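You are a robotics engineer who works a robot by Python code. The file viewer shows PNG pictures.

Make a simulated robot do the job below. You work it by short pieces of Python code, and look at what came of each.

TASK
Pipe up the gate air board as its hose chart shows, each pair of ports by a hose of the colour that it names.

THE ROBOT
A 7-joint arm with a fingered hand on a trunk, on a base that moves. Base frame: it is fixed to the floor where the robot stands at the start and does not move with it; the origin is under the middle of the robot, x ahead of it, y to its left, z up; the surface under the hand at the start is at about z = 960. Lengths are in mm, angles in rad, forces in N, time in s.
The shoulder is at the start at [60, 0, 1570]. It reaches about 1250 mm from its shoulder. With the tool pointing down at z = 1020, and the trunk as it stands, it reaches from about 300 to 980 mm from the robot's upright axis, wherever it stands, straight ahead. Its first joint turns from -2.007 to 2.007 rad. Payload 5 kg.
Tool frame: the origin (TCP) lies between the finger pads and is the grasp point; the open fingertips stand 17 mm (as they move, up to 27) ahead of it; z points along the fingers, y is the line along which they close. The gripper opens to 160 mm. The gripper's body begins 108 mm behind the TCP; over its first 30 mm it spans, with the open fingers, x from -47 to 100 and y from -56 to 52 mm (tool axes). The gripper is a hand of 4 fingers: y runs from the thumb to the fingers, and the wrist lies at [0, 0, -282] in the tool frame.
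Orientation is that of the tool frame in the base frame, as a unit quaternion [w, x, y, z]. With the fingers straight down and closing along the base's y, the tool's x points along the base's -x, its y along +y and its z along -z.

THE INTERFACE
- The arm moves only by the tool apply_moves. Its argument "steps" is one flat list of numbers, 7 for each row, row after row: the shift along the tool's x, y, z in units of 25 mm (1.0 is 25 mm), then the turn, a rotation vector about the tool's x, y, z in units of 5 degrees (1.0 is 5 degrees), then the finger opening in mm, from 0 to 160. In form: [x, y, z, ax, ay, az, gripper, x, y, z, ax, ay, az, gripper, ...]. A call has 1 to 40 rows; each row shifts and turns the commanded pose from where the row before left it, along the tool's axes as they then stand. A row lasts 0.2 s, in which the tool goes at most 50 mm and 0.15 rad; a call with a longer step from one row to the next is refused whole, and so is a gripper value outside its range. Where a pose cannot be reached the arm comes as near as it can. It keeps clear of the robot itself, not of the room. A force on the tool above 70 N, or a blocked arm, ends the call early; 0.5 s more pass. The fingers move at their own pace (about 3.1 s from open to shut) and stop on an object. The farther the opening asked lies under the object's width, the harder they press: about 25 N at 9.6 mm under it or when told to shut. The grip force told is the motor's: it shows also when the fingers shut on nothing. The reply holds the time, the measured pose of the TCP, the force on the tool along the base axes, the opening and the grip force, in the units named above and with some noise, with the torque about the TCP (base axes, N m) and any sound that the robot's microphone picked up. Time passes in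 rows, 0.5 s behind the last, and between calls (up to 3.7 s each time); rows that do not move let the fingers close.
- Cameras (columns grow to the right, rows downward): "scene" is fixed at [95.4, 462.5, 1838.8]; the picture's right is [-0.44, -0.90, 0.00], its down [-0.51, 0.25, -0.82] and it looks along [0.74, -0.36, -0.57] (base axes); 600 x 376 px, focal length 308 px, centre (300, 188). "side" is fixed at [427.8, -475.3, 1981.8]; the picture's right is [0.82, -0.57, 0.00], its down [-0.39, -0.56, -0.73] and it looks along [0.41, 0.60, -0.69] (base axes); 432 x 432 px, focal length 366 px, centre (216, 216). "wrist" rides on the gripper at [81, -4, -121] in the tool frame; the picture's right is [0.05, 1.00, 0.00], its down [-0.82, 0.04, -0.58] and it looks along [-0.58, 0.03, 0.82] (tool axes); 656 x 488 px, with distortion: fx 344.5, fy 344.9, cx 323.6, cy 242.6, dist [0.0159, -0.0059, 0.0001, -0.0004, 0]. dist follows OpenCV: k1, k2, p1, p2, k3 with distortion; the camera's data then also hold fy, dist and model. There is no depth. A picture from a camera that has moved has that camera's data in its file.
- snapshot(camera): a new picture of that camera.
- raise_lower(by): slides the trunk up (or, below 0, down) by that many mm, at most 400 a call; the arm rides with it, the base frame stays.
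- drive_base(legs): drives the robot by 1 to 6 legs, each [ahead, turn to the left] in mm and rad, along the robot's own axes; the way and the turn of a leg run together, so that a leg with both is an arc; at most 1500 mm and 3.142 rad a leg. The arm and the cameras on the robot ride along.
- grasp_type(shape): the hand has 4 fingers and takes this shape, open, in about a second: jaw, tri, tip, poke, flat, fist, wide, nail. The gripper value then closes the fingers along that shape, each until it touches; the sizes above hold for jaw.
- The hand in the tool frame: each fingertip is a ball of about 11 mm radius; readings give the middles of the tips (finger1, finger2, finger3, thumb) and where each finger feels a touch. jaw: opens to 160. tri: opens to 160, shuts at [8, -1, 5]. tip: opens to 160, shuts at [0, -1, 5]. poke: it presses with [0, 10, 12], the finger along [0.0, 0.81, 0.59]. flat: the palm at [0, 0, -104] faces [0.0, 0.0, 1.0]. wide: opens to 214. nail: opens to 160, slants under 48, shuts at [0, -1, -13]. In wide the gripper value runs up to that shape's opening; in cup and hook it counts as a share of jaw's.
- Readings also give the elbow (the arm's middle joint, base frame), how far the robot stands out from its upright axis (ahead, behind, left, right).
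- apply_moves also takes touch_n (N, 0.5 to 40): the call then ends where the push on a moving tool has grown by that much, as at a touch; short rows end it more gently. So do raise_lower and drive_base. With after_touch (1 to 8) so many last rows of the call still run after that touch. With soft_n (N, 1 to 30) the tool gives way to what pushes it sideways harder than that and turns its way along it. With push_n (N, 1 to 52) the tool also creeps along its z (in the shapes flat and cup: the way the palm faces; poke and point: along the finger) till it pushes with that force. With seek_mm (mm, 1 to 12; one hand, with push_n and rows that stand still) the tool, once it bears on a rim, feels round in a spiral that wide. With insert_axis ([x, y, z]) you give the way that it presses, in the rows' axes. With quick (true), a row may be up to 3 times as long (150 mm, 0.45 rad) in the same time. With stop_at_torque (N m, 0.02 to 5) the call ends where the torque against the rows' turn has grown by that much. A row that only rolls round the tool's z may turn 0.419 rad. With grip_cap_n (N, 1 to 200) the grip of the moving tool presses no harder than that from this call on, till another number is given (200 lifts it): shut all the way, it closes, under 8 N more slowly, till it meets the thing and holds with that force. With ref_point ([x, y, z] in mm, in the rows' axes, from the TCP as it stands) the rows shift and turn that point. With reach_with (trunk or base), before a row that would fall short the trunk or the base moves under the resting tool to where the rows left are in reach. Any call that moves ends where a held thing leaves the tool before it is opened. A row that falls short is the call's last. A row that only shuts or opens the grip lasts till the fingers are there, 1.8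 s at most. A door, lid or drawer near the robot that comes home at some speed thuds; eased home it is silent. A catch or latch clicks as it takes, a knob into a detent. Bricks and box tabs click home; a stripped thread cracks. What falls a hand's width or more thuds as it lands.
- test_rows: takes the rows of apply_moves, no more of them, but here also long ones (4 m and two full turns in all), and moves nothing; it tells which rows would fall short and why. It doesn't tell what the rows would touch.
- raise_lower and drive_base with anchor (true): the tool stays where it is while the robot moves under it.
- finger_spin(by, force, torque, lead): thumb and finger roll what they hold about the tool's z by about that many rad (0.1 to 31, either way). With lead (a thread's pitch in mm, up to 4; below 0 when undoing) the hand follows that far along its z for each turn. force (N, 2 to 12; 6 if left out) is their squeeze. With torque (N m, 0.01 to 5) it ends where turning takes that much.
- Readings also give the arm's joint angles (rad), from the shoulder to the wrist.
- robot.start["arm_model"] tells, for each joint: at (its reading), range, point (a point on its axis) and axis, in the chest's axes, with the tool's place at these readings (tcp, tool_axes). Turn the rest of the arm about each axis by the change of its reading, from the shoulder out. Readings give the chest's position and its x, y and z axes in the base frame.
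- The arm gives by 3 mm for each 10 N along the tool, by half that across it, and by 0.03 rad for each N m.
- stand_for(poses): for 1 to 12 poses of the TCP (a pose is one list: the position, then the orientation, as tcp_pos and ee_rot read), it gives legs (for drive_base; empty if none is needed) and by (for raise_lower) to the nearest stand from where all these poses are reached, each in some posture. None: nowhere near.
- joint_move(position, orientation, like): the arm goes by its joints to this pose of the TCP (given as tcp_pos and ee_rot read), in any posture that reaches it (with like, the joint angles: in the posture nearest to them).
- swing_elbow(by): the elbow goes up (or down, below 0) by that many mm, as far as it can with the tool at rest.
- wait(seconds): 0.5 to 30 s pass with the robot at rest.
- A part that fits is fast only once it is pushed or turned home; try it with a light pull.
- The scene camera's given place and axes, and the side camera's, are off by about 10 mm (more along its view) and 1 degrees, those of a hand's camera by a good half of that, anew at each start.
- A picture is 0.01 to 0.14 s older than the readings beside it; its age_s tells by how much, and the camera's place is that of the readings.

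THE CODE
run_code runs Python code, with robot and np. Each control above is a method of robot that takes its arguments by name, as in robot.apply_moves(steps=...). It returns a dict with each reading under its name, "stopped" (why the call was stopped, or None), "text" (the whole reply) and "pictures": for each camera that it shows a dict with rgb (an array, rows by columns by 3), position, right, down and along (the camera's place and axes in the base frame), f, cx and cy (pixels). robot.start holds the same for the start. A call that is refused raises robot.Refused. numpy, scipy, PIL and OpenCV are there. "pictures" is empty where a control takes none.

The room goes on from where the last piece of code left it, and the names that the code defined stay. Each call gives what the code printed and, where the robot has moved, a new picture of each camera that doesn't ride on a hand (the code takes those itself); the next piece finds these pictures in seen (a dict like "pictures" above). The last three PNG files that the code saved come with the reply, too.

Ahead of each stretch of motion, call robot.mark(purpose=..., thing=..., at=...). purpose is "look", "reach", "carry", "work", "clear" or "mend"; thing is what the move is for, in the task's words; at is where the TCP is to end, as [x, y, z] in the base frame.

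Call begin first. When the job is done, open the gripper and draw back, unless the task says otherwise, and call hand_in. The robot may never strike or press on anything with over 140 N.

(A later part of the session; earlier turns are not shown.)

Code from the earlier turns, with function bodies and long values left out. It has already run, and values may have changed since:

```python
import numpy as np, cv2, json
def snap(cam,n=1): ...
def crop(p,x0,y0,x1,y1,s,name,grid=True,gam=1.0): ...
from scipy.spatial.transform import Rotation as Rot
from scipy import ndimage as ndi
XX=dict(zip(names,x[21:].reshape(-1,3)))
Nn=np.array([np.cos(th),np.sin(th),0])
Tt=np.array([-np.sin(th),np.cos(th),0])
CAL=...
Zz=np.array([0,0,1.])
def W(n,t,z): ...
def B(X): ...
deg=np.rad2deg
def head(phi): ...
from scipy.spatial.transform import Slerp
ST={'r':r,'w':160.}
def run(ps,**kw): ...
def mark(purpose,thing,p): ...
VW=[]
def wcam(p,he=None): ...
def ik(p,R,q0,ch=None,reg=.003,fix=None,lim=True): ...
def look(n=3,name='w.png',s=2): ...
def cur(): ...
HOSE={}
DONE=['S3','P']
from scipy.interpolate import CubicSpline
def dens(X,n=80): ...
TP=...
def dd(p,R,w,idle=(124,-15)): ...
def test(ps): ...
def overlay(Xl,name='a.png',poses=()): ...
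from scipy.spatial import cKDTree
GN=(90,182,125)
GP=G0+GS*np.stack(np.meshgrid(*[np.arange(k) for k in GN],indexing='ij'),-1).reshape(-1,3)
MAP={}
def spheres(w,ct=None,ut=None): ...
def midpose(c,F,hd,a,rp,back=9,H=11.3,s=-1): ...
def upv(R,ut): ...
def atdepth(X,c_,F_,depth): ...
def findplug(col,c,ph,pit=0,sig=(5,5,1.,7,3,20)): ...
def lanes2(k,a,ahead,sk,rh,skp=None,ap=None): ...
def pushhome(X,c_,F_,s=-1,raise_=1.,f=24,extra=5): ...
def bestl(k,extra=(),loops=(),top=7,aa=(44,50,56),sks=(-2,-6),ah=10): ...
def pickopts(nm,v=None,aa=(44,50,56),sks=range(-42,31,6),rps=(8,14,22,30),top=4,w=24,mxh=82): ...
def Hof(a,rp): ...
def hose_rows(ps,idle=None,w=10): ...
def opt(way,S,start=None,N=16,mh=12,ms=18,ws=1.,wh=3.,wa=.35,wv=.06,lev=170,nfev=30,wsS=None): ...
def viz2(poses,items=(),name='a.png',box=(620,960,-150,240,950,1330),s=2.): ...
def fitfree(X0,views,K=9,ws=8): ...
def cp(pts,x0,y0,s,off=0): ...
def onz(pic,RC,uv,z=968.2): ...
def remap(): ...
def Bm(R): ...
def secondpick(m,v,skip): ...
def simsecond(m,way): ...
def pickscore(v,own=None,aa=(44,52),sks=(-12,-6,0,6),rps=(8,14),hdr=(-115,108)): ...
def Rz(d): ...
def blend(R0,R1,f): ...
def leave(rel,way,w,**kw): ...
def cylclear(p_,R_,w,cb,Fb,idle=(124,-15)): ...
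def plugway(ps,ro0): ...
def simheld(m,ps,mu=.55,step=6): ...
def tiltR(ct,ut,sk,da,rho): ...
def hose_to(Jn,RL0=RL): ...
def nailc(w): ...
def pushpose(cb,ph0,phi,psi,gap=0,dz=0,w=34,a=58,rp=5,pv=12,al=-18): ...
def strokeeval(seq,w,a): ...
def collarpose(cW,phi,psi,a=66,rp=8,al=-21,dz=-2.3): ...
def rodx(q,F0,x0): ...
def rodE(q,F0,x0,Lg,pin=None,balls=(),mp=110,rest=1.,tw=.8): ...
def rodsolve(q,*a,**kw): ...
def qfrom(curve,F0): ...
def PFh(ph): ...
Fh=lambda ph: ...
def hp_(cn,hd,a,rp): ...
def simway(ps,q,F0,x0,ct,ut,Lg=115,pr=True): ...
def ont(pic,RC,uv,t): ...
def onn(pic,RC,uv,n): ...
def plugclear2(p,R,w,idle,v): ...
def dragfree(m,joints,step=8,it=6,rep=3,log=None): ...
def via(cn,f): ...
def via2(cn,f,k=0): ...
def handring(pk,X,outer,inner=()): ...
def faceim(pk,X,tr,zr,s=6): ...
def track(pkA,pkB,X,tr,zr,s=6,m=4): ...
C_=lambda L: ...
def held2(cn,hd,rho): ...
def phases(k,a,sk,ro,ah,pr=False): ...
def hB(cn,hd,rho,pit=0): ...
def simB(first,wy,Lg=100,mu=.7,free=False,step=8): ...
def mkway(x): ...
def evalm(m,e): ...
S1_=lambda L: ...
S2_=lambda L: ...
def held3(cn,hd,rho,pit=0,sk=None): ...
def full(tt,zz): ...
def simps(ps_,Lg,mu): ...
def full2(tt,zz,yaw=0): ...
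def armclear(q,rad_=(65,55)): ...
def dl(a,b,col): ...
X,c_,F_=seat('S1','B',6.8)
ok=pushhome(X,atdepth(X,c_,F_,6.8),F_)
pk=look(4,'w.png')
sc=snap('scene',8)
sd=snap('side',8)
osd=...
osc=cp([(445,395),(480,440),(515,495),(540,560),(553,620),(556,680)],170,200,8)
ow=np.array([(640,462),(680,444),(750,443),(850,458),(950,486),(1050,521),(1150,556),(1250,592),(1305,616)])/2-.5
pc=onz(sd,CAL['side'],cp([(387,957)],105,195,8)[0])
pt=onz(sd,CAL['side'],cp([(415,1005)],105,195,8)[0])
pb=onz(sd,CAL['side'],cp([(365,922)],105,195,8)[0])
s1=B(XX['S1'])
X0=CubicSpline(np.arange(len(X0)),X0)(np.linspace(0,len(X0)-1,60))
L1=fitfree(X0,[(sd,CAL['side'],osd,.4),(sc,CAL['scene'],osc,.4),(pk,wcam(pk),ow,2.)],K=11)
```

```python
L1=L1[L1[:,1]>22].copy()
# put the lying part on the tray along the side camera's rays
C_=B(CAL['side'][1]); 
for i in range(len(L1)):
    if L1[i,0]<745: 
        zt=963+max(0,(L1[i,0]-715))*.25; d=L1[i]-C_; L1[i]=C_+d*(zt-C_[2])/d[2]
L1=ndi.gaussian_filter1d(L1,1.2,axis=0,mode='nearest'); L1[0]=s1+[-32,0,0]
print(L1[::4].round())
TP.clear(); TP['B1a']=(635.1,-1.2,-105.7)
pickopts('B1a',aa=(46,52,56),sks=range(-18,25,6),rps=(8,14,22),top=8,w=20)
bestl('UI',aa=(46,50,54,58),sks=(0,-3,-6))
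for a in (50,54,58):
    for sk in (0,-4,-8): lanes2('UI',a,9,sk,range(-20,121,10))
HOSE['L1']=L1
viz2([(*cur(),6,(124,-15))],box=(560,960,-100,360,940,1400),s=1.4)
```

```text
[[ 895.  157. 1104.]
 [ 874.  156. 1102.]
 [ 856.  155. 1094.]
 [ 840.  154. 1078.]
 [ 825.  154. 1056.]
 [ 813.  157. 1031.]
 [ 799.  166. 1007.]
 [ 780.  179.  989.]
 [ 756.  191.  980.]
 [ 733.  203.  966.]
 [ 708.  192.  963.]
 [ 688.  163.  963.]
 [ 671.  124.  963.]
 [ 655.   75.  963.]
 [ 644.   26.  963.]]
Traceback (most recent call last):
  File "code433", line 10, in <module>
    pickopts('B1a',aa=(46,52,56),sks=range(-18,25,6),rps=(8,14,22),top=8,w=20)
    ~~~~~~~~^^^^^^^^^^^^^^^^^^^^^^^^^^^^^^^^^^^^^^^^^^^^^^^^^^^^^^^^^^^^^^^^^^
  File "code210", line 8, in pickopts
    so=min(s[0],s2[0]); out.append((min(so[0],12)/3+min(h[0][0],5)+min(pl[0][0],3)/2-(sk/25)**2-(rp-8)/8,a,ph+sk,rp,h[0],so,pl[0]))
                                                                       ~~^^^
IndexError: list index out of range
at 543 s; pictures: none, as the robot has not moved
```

```python
HOSE['L1']=L1[L1[:,2]>975]
c=W(635.1,-1.2,968.2); ph=-105.7
for a in (46,52,56):
    for sk in (-8,0,8):
        for rp in (8,14):
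            pg,Rg=midpose(c,Fh(ph),ph+sk,a,rp,back=8,H=Hof(a,rp)); print(a,sk,rp,dd(pg,Rg,20))
bestl('UI',aa=(46,50,54,58),sks=(0,-3,-6))
for a in (50,54,58):
    for sk in (0,-4,-8): lanes2('UI',a,9,sk,range(-20,121,10))
viz2([(*cur(),6,(124,-15))],items=[('L',L1)],box=(560,960,-100,360,940,1400),s=1.4)
```

```text
46 -8 8 ([(5, 'f1', 'tray'), (28, 'th', 'rimF')], [(3, 'wrist', 'SD'), (12, 'f1', 'SP')])
46 -8 14 ([(18, 'f1', 'tray'), (21, 'th', 'rimF')], [(6, 'f1', 'SP'), (14, 'wrist', 'SD')])
46 0 8 ([(5, 'f1', 'tray'), (22, 'th', 'rimF')], [(17, 'f1', 'SP'), (22, 'wrist', 'SD')])
46 0 14 ([(15, 'th', 'rimF'), (18, 'f1', 'tray')], [(6, 'f1', 'SP'), (35, 'wrist', 'SD')])
46 8 8 ([(5, 'f1', 'tray'), (18, 'th', 'rimF')], [(11, 'f3', 'SP'), (39, 'body', 'SD')])
46 8 14 ([(10, 'th', 'rimF'), (18, 'f1', 'tray')], [(19, 'f3', 'SP'), (42, 'f3', 'DY')])
52 -8 8 ([(9, 'f1', 'tray'), (29, 'th', 'rimF')], [(9, 'f1', 'SP'), (21, 'wrist', 'SD')])
52 -8 14 ([(21, 'f1', 'tray'), (22, 'th', 'rimF')], [(5, 'f1', 'SP'), (31, 'wrist', 'SD')])
52 0 8 ([(9, 'f1', 'tray'), (24, 'th', 'rimF')], [(15, 'f1', 'SP'), (37, 'wrist', 'SD')])
52 0 14 ([(16, 'th', 'rimF'), (21, 'f1', 'tray')], [(5, 'f1', 'SP'), (42, 'body', 'SD')])
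52 8 8 ([(9, 'f1', 'tray'), (21, 'th', 'rimF')], [(11, 'f3', 'SP'), (43, 'body', 'SD')])
52 8 14 ([(12, 'th', 'rimF'), (21, 'f1', 'tray')], [(20, 'f3', 'SP'), (43, 'f3', 'DY')])
56 -8 8 ([(11, 'f1', 'tray'), (30, 'th', 'rimF')], [(8, 'f1', 'SP'), (33, 'cam', 'SD')])
56 -8 14 ([(22, 'th', 'rimF'), (24, 'f1', 'tray')], [(4, 'f1', 'SP'), (40, 'cam', 'SD')])
56 0 8 ([(11, 'f1', 'tray'), (25, 'th', 'rimF')], [(14, 'f1', 'SP'), (43, 'body', 'SD')])
56 0 14 ([(17, 'th', 'rimF'), (24, 'f1', 'tray')], [(5, 'f1', 'SP'), (47, 'body', 'SD')])
56 8 8 ([(11, 'f1', 'tray'), (22, 'th', 'rimF')], [(11, 'f3', 'SP'), (48, 'body', 'SD')])
56 8 14 ([(14, 'th', 'rimF'), (24, 'f1', 'tray')], [(20, 'f3', 'SP'), (44, 'f3', 'DY')])
UI () ()
    8.7 (65, 58, -3, (9, 'th', 'plugUO'), (7, 'th', 'UX'))
    8.5 (80, 58, -6, (19, 'th', 'plugUO'), (10, 'th', 'UX'))
    8.2 (95, 58, -6, (16, 'th', 'plugDO'), (10, 'th', 'UX'))
    7.4 (110, 58, -3, (10, 'f3', 'UP'), (5, 'body', 'UX'))
    -0.3 (125, 46, -6, (6, 'f3', 'UP'), (-14, 'body', 'UX'))
    -3.8 (50, 58, -3, (-3, 'th', 'plugUO'), (0, 'th', 'UX'))
    -7.0 (-75, 46, -6, (-5, 'f3', 'frame'), (0, 'f1', 'SD'))
UI a 50 ah 9 sk 0 None -20:-18/-26/-22(f3-jamb) -10:-13/-26/-22(f3-jamb) 0:-18/-21/-18(f3-jamb)[8 th-UX] 10:-19/-14/-14(f1-frame)[1 th-UX] 20:-19/-9/-10(f1-frame)[-5 th-UX] 30:-15/-10/-5(f1-frame)[-12 th-UX] 40:-10/-9/2(f1-frame)[-9 th-UX] 50:-6/-5/3(f1-frame)[-2 th-UX] 60:6/7/11[-1 th-UX] 70:14/14/21[-3 th-UX] 80:20/20/28[-4 th-UX] 90:24/24/32[-6 th-UX] 100:21/21/28[-9 th-UX] 110:7/14/21[-11 th-UX] 120:-2/7/14(f3-UP)[-14 th-UX]
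UI a 50 ah 9 sk -4 None -20:-20/-23/-21(f3-frame) -10:-16/-23/-21(f3-frame) 0:-12/-19/-21(f3-frame)[9 th-UX] 10:-12/-17/-21(f3-frame)[2 th-UX] 20:-12/-11/-18(f3-frame)[-5 th-UX] 30:-12/-12/-13(f3-frame)[-13 th-UX] 40:-11/-11/-6(th-plugUO)[-7 th-UX] 50:-4/-4/4(th-plugUO)[-1 th-UX] 60:3/5/11(f1-frame)[2 th-UX] 70:13/13/19[1 th-UX] 80:19/19/26[0 th-UX] 90:21/21/30[-2 th-UX] 100:20/20/29[-4 th-UX] 110:16/16/23[-8 th-UX] 120:6/10/17[-11 th-UX]
UI a 50 ah 9 sk -8 None -20:-21/-22/-22(f3-frame) -10:-18/-22/-22(f3-frame) 0:-15/-22/-22(f3-frame) 10:-11/-19/-22(f3-frame)[3 th-UX] 20:-10/-15/-22(f3-frame)[-5 th-UX] 30:-13/-13/-19(f3-frame)[-12 th-UX] 40:-12/-12/-11(th-plugUO)[-8 th-UX] 50:-6/-6/1(th-plugUO)[1 th-UX] 60:2/2/8(th-plugUO)[5 th-UX] 70:11/11/16[5 th-UX] 80:17/17/24[4 th-UX] 90:19/19/26[3 th-UX] 100:17/17/24[0 th-UX] 110:16/16/19[-3 th-UX] 120:8/8/16[-10 body-UX]
UI a 54 ah 9 sk 0 None -20:-16/-25/-23(f3-jamb) -10:-13/-25/-20(f3-jamb) 0:-17/-21/-20(f3-jamb)[9 th-UX] 10:-17/-15/-13(f1-frame)[2 th-UX] 20:-17/-9/-7(f1-frame)[-5 th-UX] 30:-15/-10/-3(f1-frame)[-13 th-UX] 40:-9/-9/0(th-plugUO)[-8 th-UX] 50:-5/-3/4(f1-frame)[-2 th-UX] 60:7/7/13[1 th-UX] 70:14/14/20[1 th-UX] 80:20/20/27[0 th-UX] 90:23/23/30[-1 th-UX] 100:20/20/26[-3 th-UX] 110:6/13/19[-5 th-UX] 120:-2/7/12(f3-UP)[-8 th-UX]
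UI a 54 ah 9 sk -4 None -20:-18/-23/-22(f3-frame) -10:-14/-21/-22(f3-frame) 0:-12/-20/-22(f3-frame) 10:-12/-17/-19(f3-frame)[3 th-UX] 20:-12/-11/-15(f3-frame)[-5 th-UX] 30:-12/-12/-12(f1-frame)[-12 th-UX] 40:-11/-11/-5(th-plugUO)[-8 th-UX] 50:-4/-4/3(th-plugUO)[0 th-UX] 60:4/5/10(f1-frame)[5 th-UX] 70:13/13/18[4 th-UX] 80:19/19/25[4 th-UX] 90:20/20/28[3 th-UX] 100:18/18/26[2 th-UX] 110:16/16/21[-1 th-UX] 120:5/9/15[-9 body-UX]
UI a 54 ah 9 sk -8 None -20:-20/-22/-23(f3-frame) -10:-17/-22/-23(f3-frame) 0:-14/-21/-23(f3-frame) 10:-10/-17/-23(f3-frame)[4 th-UX] 20:-10/-13/-20(f3-frame)[-5 th-UX] 30:-13/-13/-17(f3-frame)[-11 th-UX] 40:-13/-13/-10(th-plugUO)[-8 th-UX] 50:-6/-6/0(th-plugUO)[1 th-UX] 60:3/3/8(th-plugUO)[8 th-UX] 70:11/11/16[8 th-UX] 80:18/18/23[8 th-UX] 90:18/18/25[7 th-UX] 100:15/15/21[6 th-UX] 110:15/15/18[2 body-UX] 120:6/6/13[-10 body-UX]
UI a 58 ah 9 sk 0 None -20:-16/-24/-22(f3-jamb) -10:-13/-25/-22(f3-jamb) 0:-15/-21/-20(f3-jamb) 10:-15/-15/-13(f1-frame)[3 th-UX] 20:-15/-10/-5(f1-frame)[-5 th-UX] 30:-14/-10/-2(f1-frame)[-12 th-UX] 40:-10/-10/-1(th-plugUO)[-8 th-UX] 50:-4/-2/4(f1-frame)[-1 th-UX] 60:6/6/12[4 th-UX] 70:14/14/19[4 th-UX] 80:20/20/26[4 th-UX] 90:22/22/29[4 th-UX] 100:11/20/25[3 th-UX] 110:4/10/18(f3-UP)[2 th-UX] 120:-3/6/11(f3-UP)[-7 body-UX]
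UI a 58 ah 9 sk -4 None -20:-17/-22/-22(f3-frame) -10:-14/-22/-22(f3-frame) 0:-9/-22/-19(f3-jamb) 10:-9/-17/-16(f3-jamb)[3 th-UX] 20:-12/-12/-13(f3-frame)[-5 th-UX] 30:-12/-12/-9(th-plugUO)[-12 th-UX] 40:-11/-11/-5(th-plugUO)[-8 th-UX] 50:-4/-4/2(th-plugUO)[1 th-UX] 60:5/5/9[7 th-UX] 70:13/13/17[8 th-UX] 80:19/19/24[8 th-UX] 90:19/19/26[8 th-UX] 100:16/16/23[7 th-UX] 110:11/15/19[4 body-UX] 120:5/8/13[-8 body-UX]
UI a 58 ah 9 sk -8 None -20:-19/-23/-23(f3-frame) -10:-16/-22/-23(f3-frame) 0:-13/-19/-23(f3-frame) 10:-9/-17/-22(f3-frame)[5 th-UX] 20:-11/-12/-20(f3-frame)[-4 th-UX] 30:-14/-14/-16(f3-frame)[-11 th-UX] 40:-14/-14/-11(th-plugUO)[-8 th-UX] 50:-5/-5/-1(th-plugUO)[1 th-UX] 60:3/3/7(th-plugUO) 70:11/11/15 80:18/18/23 90:17/17/23 100:14/14/19 110:14/14/16[3 body-UX] 120:5/5/11[-9 body-UX]
at 543 s; pictures: a.png
```

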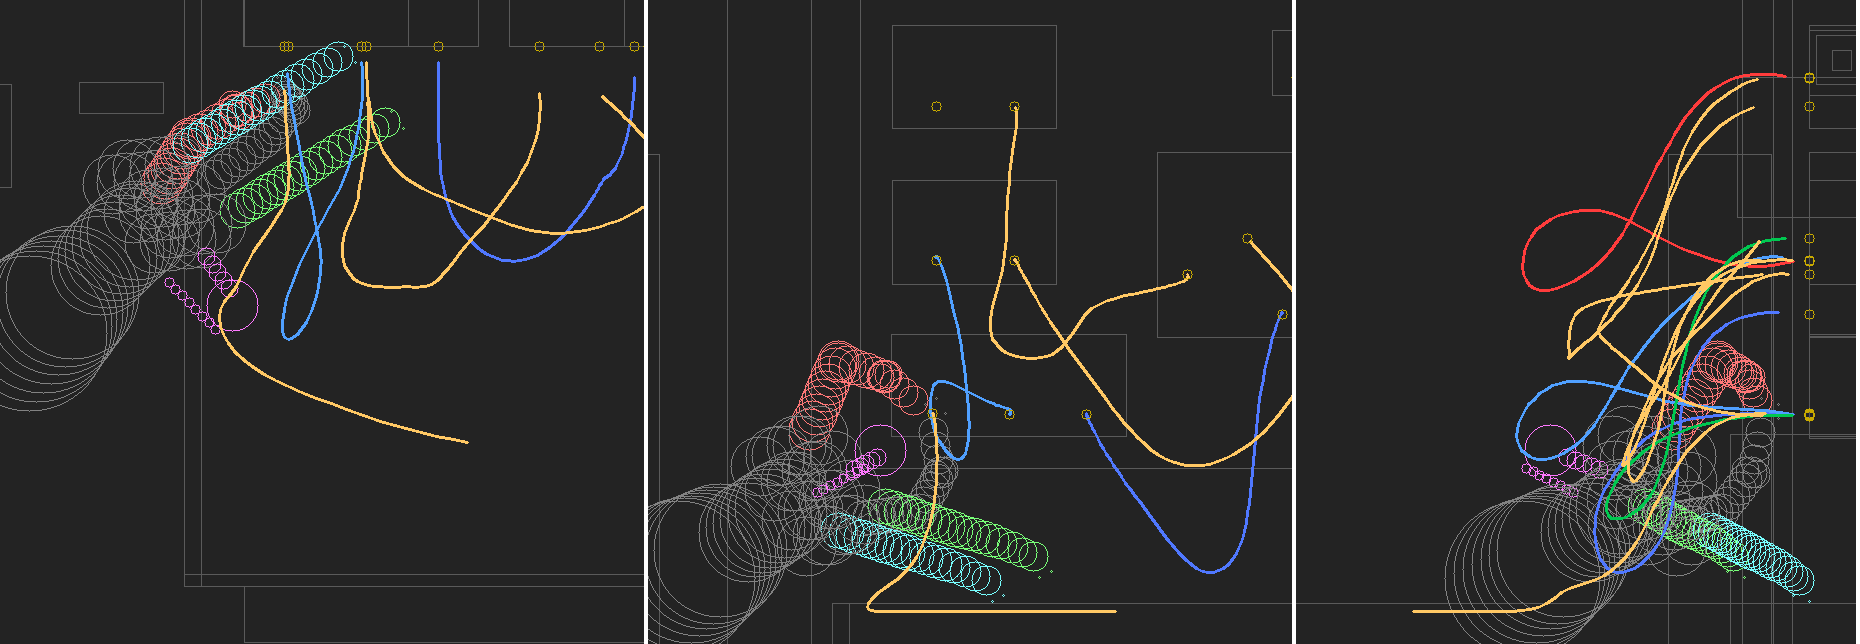

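```python
remap(); 
def softmap2():
    pts=np.vstack([dens(v,200) for v in HOSE.values()])
    m=cKDTree(pts).query(GP,distance_upper_bound=120)[0].clip(0,120)-2
    MAP['soft']=m.reshape(GN).astype(np.float32)
softmap2()
p,R=cur(); up_=upv(R,R.T@Nn); print(B(up_))
c=W(635.1,-1.2,968.2); ph=-105.7; a=52; rp=8; hd=ph; w=19
pg,Rg=midpose(c,Fh(ph),hd,a,rp,back=8,H=Hof(a,rp)); pre=pg+Zz*17-head(hd)*7
r1=(p-Nn*4,R,12); r2=(p-Nn*14+up_*7,R,15); r3=(p-Nn*26+Tt*24+Zz*5,R,18)
sl=Slerp([0,1],Rot.from_matrix([R,Rg]))
vias=[(W(815,265,1150),sl(.12).as_matrix()),(W(715,275,1150),sl(.42).as_matrix()),(W(635,140,1080),sl(.85).as_matrix())]
way=opt(vias+[(pre,Rg)],spheres(w),start=r3[:2],ms=22,N=12,ws=1.2,wa=.7,wv=.16,nfev=10)
ps=leave([r1,r2],[r3]+way,w,vmax=40,wmax=.14)
hose_rows(ps,(124,-15),18); test(ps)
q=np.array(ST['r']['joint angles'])
for p_,R_,w_ in ps:
    q,e=ik(p_,R_,q); print(np.round(q,2),round(e,4),armclear(q))
```

```text
[-0.          0.83770541 -0.54612237]
opt 16725 -> 5592 it 9
[ 895.  155. 1107.] hd -46 pit -25 {'L1': (-4, 'f1')} (0, 'nails', 'plugS1')
[ 885.  161. 1103.] hd -46 pit -25 {'L1': (-8, 'f1')} (5, 'nails', 'plugS1')
[ 876.  173. 1109.] hd -46 pit -25 {'L1': (-8, 'f1')} (12, 'f3', 'tray')
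[ 866.  180. 1112.] hd -48 pit -24 {'L1': (-5, 'f1')} (14, 'f3', 'tray')
[ 856.  182. 1112.] hd -50 pit -23 {'L1': (1, 'f1')} (16, 'f3', 'tray')
[ 846.  183. 1113.] hd -52 pit -22 {'L1': (8, 'f1')} (14, 'f3', 'frame')
[ 833.  185. 1113.] hd -54 pit -20 {'L1': (15, 'f1')} (11, 'f1', 'tray')
[ 813.  187. 1111.] hd -57 pit -18 {'L1': (19, 'f1')} (9, 'f1', 'tray')
[ 791.  189. 1110.] hd -59 pit -16 {'L1': (22, 'f1')} (10, 'f1', 'tray')
[ 767.  190. 1108.] hd -61 pit -14 {} (11, 'f3', 'frame')
[ 746.  189. 1106.] hd -62 pit -12 {'SD': (22, 'nails')} (11, 'f1', 'rimL')
[ 727.  185. 1102.] hd -63 pit -9 {'SD': (19, 'nails')} (13, 'f1', 'rimL')
[ 710.  178. 1096.] hd -63 pit -6 {'SD': (22, 'nails')} (19, 'f1', 'rimL')
[ 696.  169. 1089.] hd -64 pit -3 {'SD': (18, 'nails')} (25, 'f1', 'rimL')
[ 684.  157. 1081.] hd -64 pit 0 {'SD': (21, 'nails')} (28, 'cam', 'rimL')
[ 674.  145. 1073.] hd -65 pit 4 {'SD': (24, 'f2')} (25, 'cam', 'rimL')
[ 664.  131. 1065.] hd -67 pit 7 {'SD': (22, 'f2')} (22, 'cam', 'rimL')
[ 656.  118. 1056.] hd -68 pit 11 {'SD': (17, 'f3')} (19, 'cam', 'rimL')
[ 649.  106. 1048.] hd -71 pit 15 {'SD': (-5, 'f3')} (17, 'cam', 'rimL')
[ 642.   93. 1039.] hd -73 pit 19 {'SD': (0, 'f3')} (16, 'cam', 'rimL')
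[ 638.   77. 1028.] hd -76 pit 24 {'SD': (15, 'f1')} (16, 'cam', 'rimL')
[ 634.   60. 1017.] hd -80 pit 30 {'SD': (23, 'f1')} (21, 'cam', 'rimL')
[ 634.   43. 1007.] hd -84 pit 37 {'SP': (24, 'f3')} (30, 'cam', 'rimL')
[635.  26. 997.] hd -88 pit 43 {'SP': (19, 'f3'), 'SD': (24, 'body')} (37, 'th', 'rimF')
[638.  12. 990.] hd -93 pit 49 {'SP': (14, 'f1')} (31, 'f1', 'tray')
[639.   5. 986.] hd -96 pit 51 {'SP': (9, 'f1')} (26, 'f1', 'tray')
26 rows [(-8, 'f1', 'L1', 1), (-5, 'f3', 'SD', 18), (-3, 'nails', 'plugS1', 0), (6, 'f3', 'tray', 1), (9, 'f1', 'SP', 25), (10, 'f3', 'frame', 7)] 
  every row is in reach
fingertips at the last pose, as now bent (base frame): [[749.0, 183.0, 997.0], [636.0, 162.0, 998.0], [743.0, 136.0, 1034.0], [608.0, 165.0, 996.0]]
[-0.87  1.46 -0.22  1.23 -1.81  1.7  -0.74] 0.0 (array([ 469.,  273., 1372.]), array([718., 339., 987.]), [(26, 'rimL', 16), (34, 'tray', 15), (38, 'handle', 15)])
[-0.88  1.46 -0.21  1.25 -1.8   1.72 -0.73] 0.0 (array([ 466.,  278., 1372.]), array([708., 345., 983.]), [(25, 'rimL', 16), (33, 'tray', 16), (40, 'handle', 15)])
[-0.89  1.44 -0.21  1.26 -1.79  1.73 -0.73] 0.0 (array([ 461.,  284., 1379.]), array([699., 358., 989.]), [(38, 'handle', 16), (38, 'rimL', 16), (45, 'tray', 16)])
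[-0.9   1.43 -0.19  1.27 -1.76  1.75 -0.65] 0.0 (array([ 458.,  287., 1385.]), array([693., 370., 995.]), [(36, 'handle', 16), (48, 'rimL', 16), (55, 'tray', 16)])
[-0.9   1.42 -0.16  1.27 -1.74  1.76 -0.52] 0.0 (array([ 458.,  287., 1392.]), array([ 689.,  380., 1001.]), [(37, 'handle', 16), (55, 'rimL', 16), (62, 'tray', 16)])
[-0.9   1.4  -0.13  1.28 -1.71  1.78 -0.39] 0.0 (array([ 457.,  287., 1399.]), array([ 684.,  389., 1008.]), [(39, 'handle', 16), (63, 'rimL', 16), (69, 'tray', 16)])
[-0.9   1.38 -0.11  1.3  -1.68  1.79 -0.26] 0.0 (array([ 456.,  287., 1408.]), array([ 677.,  399., 1016.]), [(44, 'handle', 16), (71, 'rimL', 16), (77, 'tray', 16)])
[-0.9   1.36 -0.07  1.32 -1.63  1.81 -0.13] 0.0 (array([ 454.,  288., 1417.]), array([ 666.,  412., 1025.]), [(55, 'handle', 16), (80, 'rimL', 16), (86, 'tray', 16)])
[-0.9   1.34 -0.04  1.35 -1.57  1.83  0.01] 0.0 (array([ 451.,  290., 1428.]), array([ 652.,  423., 1033.]), [(70, 'handle', 16), (88, 'rimL', 16), (94, 'tray', 16)])
[-0.9   1.32 -0.01  1.39 -1.52  1.84  0.17] 0.0 (array([ 447.,  291., 1440.]), array([ 636.,  431., 1041.]), [(88, 'handle', 16), (94, 'rimL', 16), (101, 'tray', 16)])
[-0.91  1.29  0.01  1.44 -1.48  1.84  0.33] 0.0 (array([ 444.,  292., 1453.]), array([ 618.,  434., 1048.]), [(98, 'rimL', 16), (104, 'tray', 16), (107, 'handle', 16)])
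[-0.91  1.26  0.03  1.5  -1.45  1.82  0.5 ] 0.0 (array([ 441.,  290., 1467.]), array([ 600.,  433., 1057.]), [(98, 'rimL', 16), (105, 'tray', 16), (125, 'handle', 16)])
[-0.9   1.23  0.05  1.55 -1.42  1.79  0.66] 0.0 (array([ 440.,  286., 1481.]), array([ 585.,  429., 1065.]), [(97, 'rimL', 16), (103, 'tray', 16), (120, 'rimF', 16)])
[-0.89  1.2   0.07  1.61 -1.4   1.75  0.81] 0.0 (array([ 439.,  281., 1495.]), array([ 572.,  421., 1074.]), [(93, 'rimL', 16), (100, 'tray', 16), (111, 'rimF', 16)])
[-0.87  1.18  0.08  1.66 -1.38  1.7   0.96] 0.0 (array([ 440.,  273., 1508.]), array([ 563.,  412., 1083.]), [(89, 'rimL', 16), (96, 'tray', 16), (102, 'rimF', 16)])
[-0.86  1.15  0.1   1.7  -1.36  1.65  1.11] 0.0 (array([ 442.,  264., 1519.]), array([ 556.,  401., 1092.]), [(84, 'rimL', 16), (92, 'tray', 16), (95, 'rimF', 16)])
[-0.83  1.13  0.11  1.74 -1.34  1.6   1.24] 0.0 (array([ 445.,  254., 1531.]), array([ 554.,  388., 1101.]), [(80, 'rimL', 16), (88, 'tray', 16), (89, 'rimF', 16)])
[-0.81  1.11  0.12  1.77 -1.31  1.55  1.36] 0.0 (array([ 448.,  242., 1540.]), array([ 554.,  376., 1110.]), [(77, 'rimL', 16), (85, 'rimF', 16), (85, 'tray', 16)])
[-0.78  1.09  0.13  1.79 -1.28  1.5   1.47] 0.0 (array([ 452.,  229., 1549.]), array([ 559.,  363., 1120.]), [(75, 'rimL', 16), (83, 'rimF', 16), (84, 'tray', 16)])
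[-0.75  1.07  0.14  1.81 -1.26  1.44  1.57] 0.0 (array([ 455.,  214., 1560.]), array([ 563.,  348., 1130.]), [(75, 'rimL', 16), (83, 'rimF', 16), (84, 'tray', 16)])
[-0.69  1.04  0.16  1.83 -1.23  1.36  1.62] 0.0 (array([ 462.,  190., 1572.]), array([ 576.,  326., 1144.]), [(78, 'rimL', 16), (87, 'tray', 16), (88, 'rimF', 16)])
[-0.63  1.01  0.18  1.85 -1.19  1.28  1.65] 0.0 (array([ 468.,  163., 1584.]), array([ 590.,  300., 1159.]), [(83, 'rimL', 16), (91, 'tray', 16), (95, 'rimF', 16)])
[-0.55  0.99  0.2   1.86 -1.16  1.19  1.64] 0.0 (array([ 475.,  129., 1596.]), array([ 609.,  267., 1176.]), [(93, 'rimL', 16), (97, 'tray', 16), (104, 'rimF', 16)])
[-0.46  0.97  0.23  1.86 -1.12  1.11  1.59] 0.0 (array([ 480.,   91., 1606.]), array([ 630.,  230., 1191.]), [(102, 'tray', 16), (109, 'rimL', 16), (114, 'rimF', 16)])
[-0.38  0.95  0.26  1.86 -1.07  1.05  1.53] 0.0 (array([ 484.,   58., 1611.]), array([ 647.,  198., 1201.]), [(105, 'tray', 16), (123, 'rimF', 16), (124, 'rimL', 16)])
[-0.34  0.95  0.27  1.85 -1.05  1.03  1.49] 0.0 (array([ 485.,   41., 1613.]), array([ 656.,  181., 1206.]), [(106, 'tray', 16), (127, 'rimF', 16), (132, 'rimL', 16)])
at 543 s; pictures: scene, side
```

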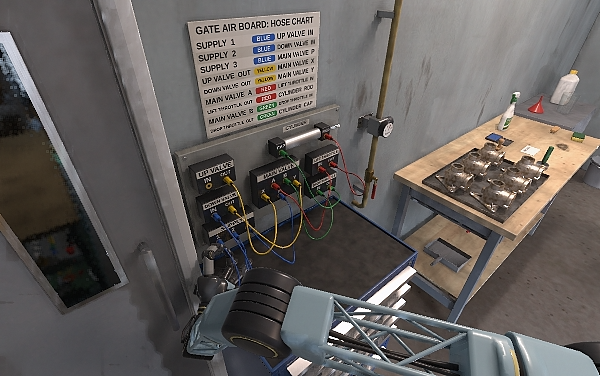

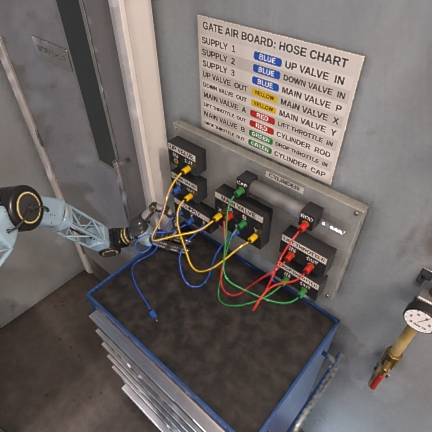

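```python
w0=way
vias=[(w0[i][0]+d,w0[i][1]) for i,d in ((0,Tt*4+Zz*2),(1,Tt*6+Zz*6),(2,Tt*10+Zz*10),(3,Tt*14+Zz*14),(4,Tt*14+Zz*16-Nn*8),(5,Tt*10+Zz*16-Nn*20),(6,Tt*6+Zz*16-Nn*32),(7,Zz*16-Nn*40),(8,Zz*14-Nn*38),(9,Zz*12-Nn*25),(10,Zz*8-Nn*10))]
way=opt(vias+[(pre,Rg)],spheres(w),start=r3[:2],ms=24,mh=18,N=14,ws=1.3,wa=.8,wv=.13,nfev=12)
ps=leave([r1,r2],[r3]+way,w,vmax=42,wmax=.145)
hose_rows(ps,(124,-15),18); test(ps)
viz2([(ps[i][0],ps[i][1],18,(124,-15)) for i in (5,12,18)],items=[('L',L1)],box=(520,960,-100,460,940,1300),s=1.2)
```

```text
opt 12747 -> 5332 it 11
[ 895.  155. 1107.] hd -46 pit -25 {'L1': (-4, 'f1')} (0, 'nails', 'plugS1')
[ 885.  161. 1103.] hd -46 pit -25 {'L1': (-8, 'f1')} (5, 'nails', 'plugS1')
[ 876.  174. 1109.] hd -46 pit -25 {'L1': (-8, 'f1')} (12, 'f3', 'tray')
[ 864.  179. 1112.] hd -48 pit -25 {'L1': (-6, 'f1')} (14, 'f3', 'tray')
[ 852.  179. 1111.] hd -51 pit -25 {'L1': (-1, 'f1')} (16, 'f3', 'tray')
[ 840.  180. 1111.] hd -54 pit -24 {'L1': (5, 'f1')} (14, 'f1', 'tray')
[ 828.  180. 1111.] hd -57 pit -23 {'L1': (11, 'f1')} (11, 'f1', 'tray')
[ 811.  181. 1109.] hd -60 pit -22 {'L1': (15, 'f1')} (10, 'f1', 'tray')
[ 792.  182. 1106.] hd -63 pit -20 {'L1': (19, 'f1')} (10, 'f1', 'tray')
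[ 771.  184. 1102.] hd -66 pit -19 {'L1': (21, 'f1')} (12, 'f1', 'tray')
[ 748.  186. 1098.] hd -68 pit -17 {'SD': (22, 'nails'), 'L1': (24, 'f1')} (17, 'f1', 'tray')
[ 726.  186. 1093.] hd -69 pit -15 {'SD': (22, 'nails')} (17, 'f1', 'rimL')
[ 704.  186. 1087.] hd -69 pit -13 {} (21, 'f1', 'rimL')
[ 684.  184. 1081.] hd -69 pit -11 {} (30, 'f1', 'rimL')
[ 666.  181. 1075.] hd -69 pit -9 {} (39, 'cam', 'rimL')
[ 649.  177. 1068.] hd -69 pit -6 {} (43, 'cam', 'rimL')
[ 634.  170. 1060.] hd -69 pit -3 {} (45, 'cam', 'rimL')
[ 621.  163. 1053.] hd -68 pit 0 {} (43, 'body', 'rimF')
[ 610.  153. 1044.] hd -68 pit 4 {} (37, 'body', 'rimF')
[ 600.  141. 1033.] hd -69 pit 9 {'SD': (24, 'f3')} (32, 'body', 'rimF')
[ 595.  124. 1022.] hd -70 pit 16 {'SD': (13, 'f3')} (25, 'th', 'rimF')
[ 595.  105. 1012.] hd -73 pit 23 {'SD': (15, 'f1')} (20, 'th', 'rimF')
[ 600.   84. 1004.] hd -76 pit 30 {} (17, 'cam', 'rimL')
[610.  60. 997.] hd -80 pit 38 {} (19, 'th', 'rimF')
[622.  35. 991.] hd -86 pit 44 {} (25, 'th', 'rimF')
[633.  15. 988.] hd -92 pit 49 {'SP': (17, 'f1')} (30, 'f1', 'tray')
[639.   5. 986.] hd -96 pit 51 {'SP': (9, 'f1')} (26, 'f1', 'tray')
27 rows [(-8, 'f1', 'L1', 1), (-3, 'nails', 'plugS1', 0), (6, 'f3', 'tray', 1), (9, 'f1', 'SP', 26), (13, 'f3', 'SD', 20), (14, 'f3', 'frame', 6)] 
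  every row is in reach
fingertips at the last pose, as now bent (base frame): [[749.0, 183.0, 996.0], [636.0, 163.0, 998.0], [742.0, 136.0, 1033.0], [608.0, 165.0, 996.0]]
at 543 s; pictures: scene, side, a.png
```

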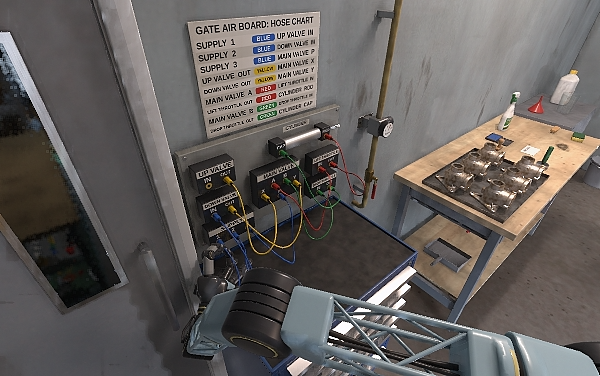

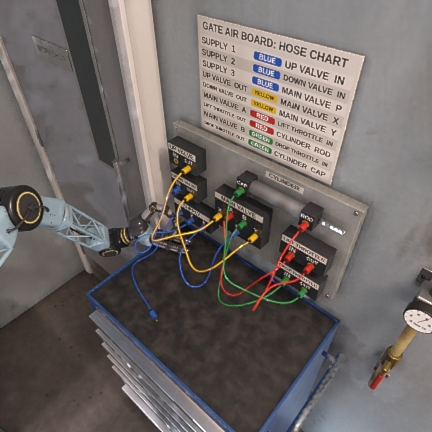

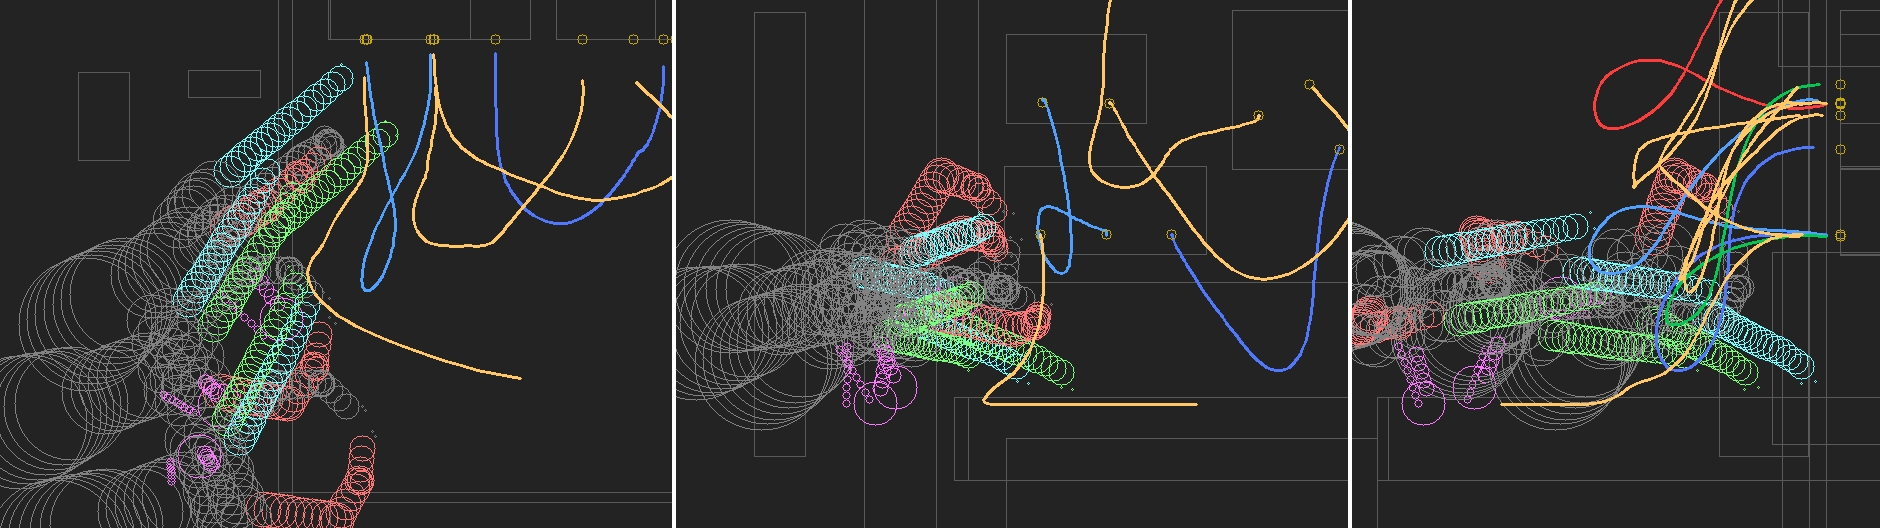

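```python
psA=ps; kA=11
mark('clear','blue hose plug in SUPPLY 1',psA[kA-1][0]); r=run(psA[:kA])
sd=snap('side',6); crop(sd,85,195,215,345,7,'a.png',gam=.7)
pk=look(3,'w.png')
```

```text
t 546.0 stop None ntz [ 754.4  182.9 1097.8] F [ 0.1 -0.8 -0.1] M [-0.02, 0.02, -0.04] w 17.9 gf 0.0 q [-1.079, 1.4, -0.305, 1.309, -1.236, 1.751, 0.304]
    fingertips: [[29.9, 124.0, -15.2], [-0.1, 19.9, -11.8], [-30.2, 124.2, -14.6], [-0.3, -22.1, -13.5]] | joints allow a turn about the tool's z of: [2.967, -3.316]
at 546 s; pictures: scene, side, a.png, w.png
```

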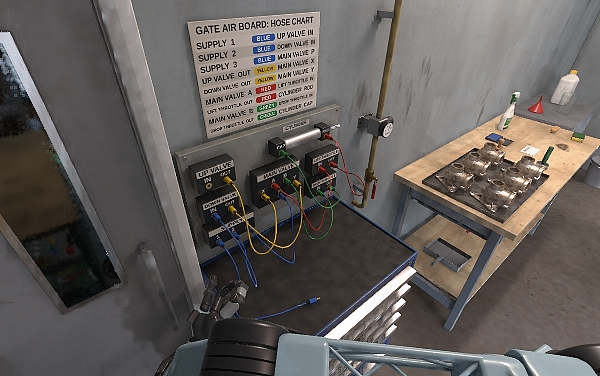

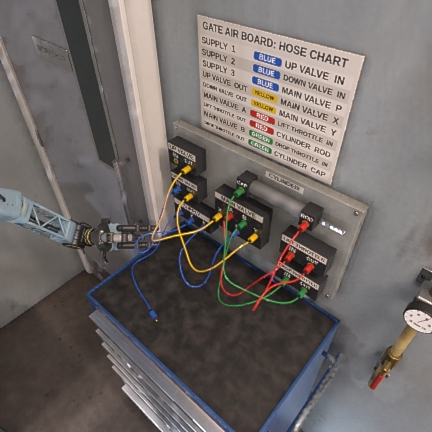

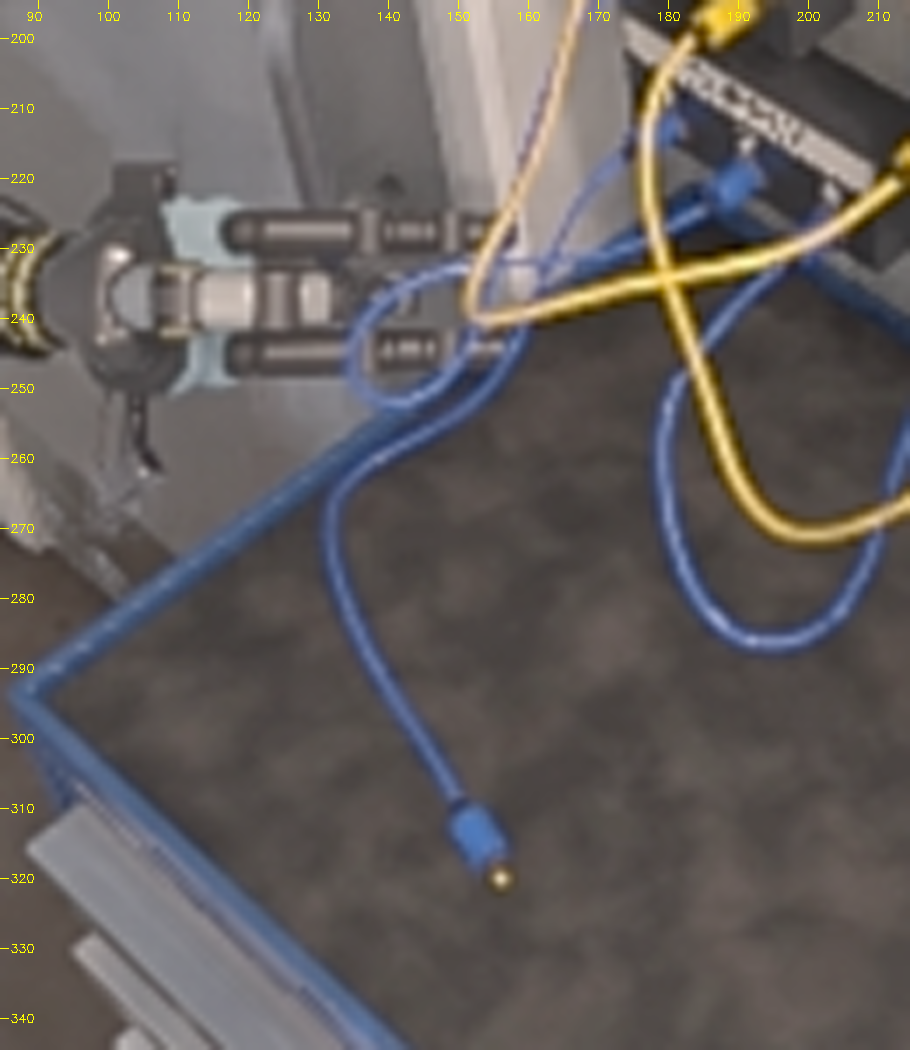

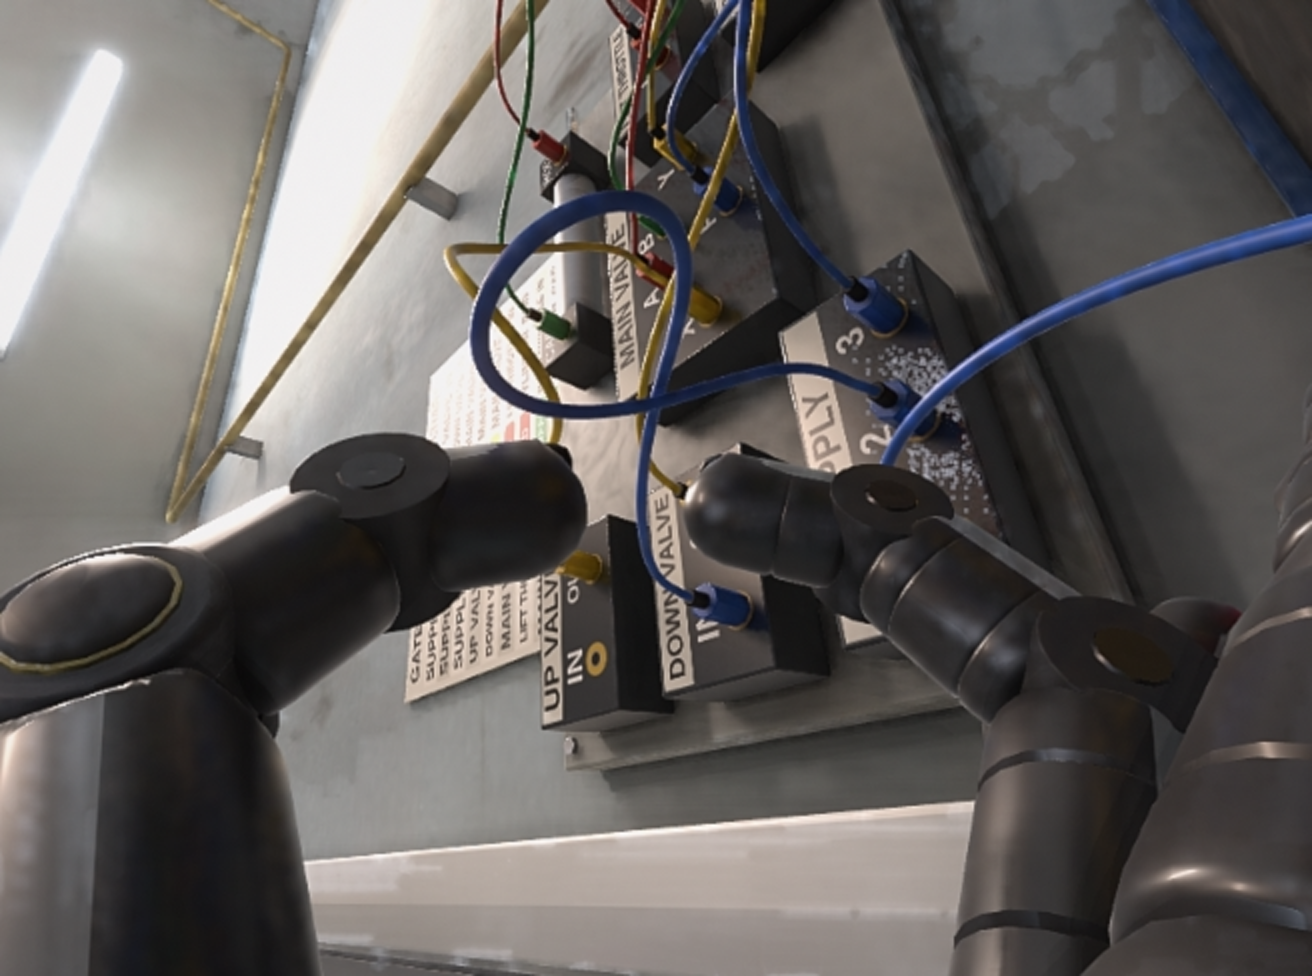

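```python
ok=test(psA[kA:])
if ok:
    mark('reach','other plug of the blue hose',pg); r=run(psA[kA:])
    c1,F1,ph1=findplug('B',c,ph,sig=(5,5,.7,7,2,15)); print(B(c1),ph1)
    crop(VW[-1],0,0,656,488,2,'w.png',grid=False)
```

```text
16 rows [(9, 'f1', 'SP', 15), (13, 'f3', 'SD', 9), (17, 'f1', 'rimL', 0), (17, 'th', 'rimF', 11), (23, 'f1', 'tray', 0), (27, 'f1', 'L1', 0)] 
  every row is in reach
fingertips at the last pose, as now bent (base frame): [[744.0, 185.0, 996.0], [638.0, 163.0, 998.0], [737.0, 137.0, 1032.0], [596.0, 166.0, 993.0]]
t 549.7 stop None ntz [639.    4.3 985.8] F [ 0.8  0.4 -0.3] M [0.0, 0.03, -0.05] w 17.9 gf 0.1 q [-0.621, 0.934, -0.089, 1.85, -0.763, 0.829, 1.3]
    fingertips: [[29.9, 124.0, -15.2], [-0.1, 19.9, -11.8], [-30.2, 124.2, -14.6], [-0.3, -22.1, -13.5]] | joints allow a turn about the tool's z of: [3.142, -4.538]
plug [633.5  -2.8 966.7] phi,pitch,roll [-106.7    0.9    0.4] score 0.69 n 161 med 0.26 sd [0.  0.3 0.1 0.1 0.2 0.4]
fine plug [633.9  -1.5 967.1] phi,pitch,roll [-106.8    0.3    1. ] n 158 med 0.13 sd [0.  0.3 0.1 0.1 0.1 0.3]
[633.87889449  -1.50925011 967.14872717] -106.7947515481093
at 550 s; pictures: scene, side, a.png, w.png
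```

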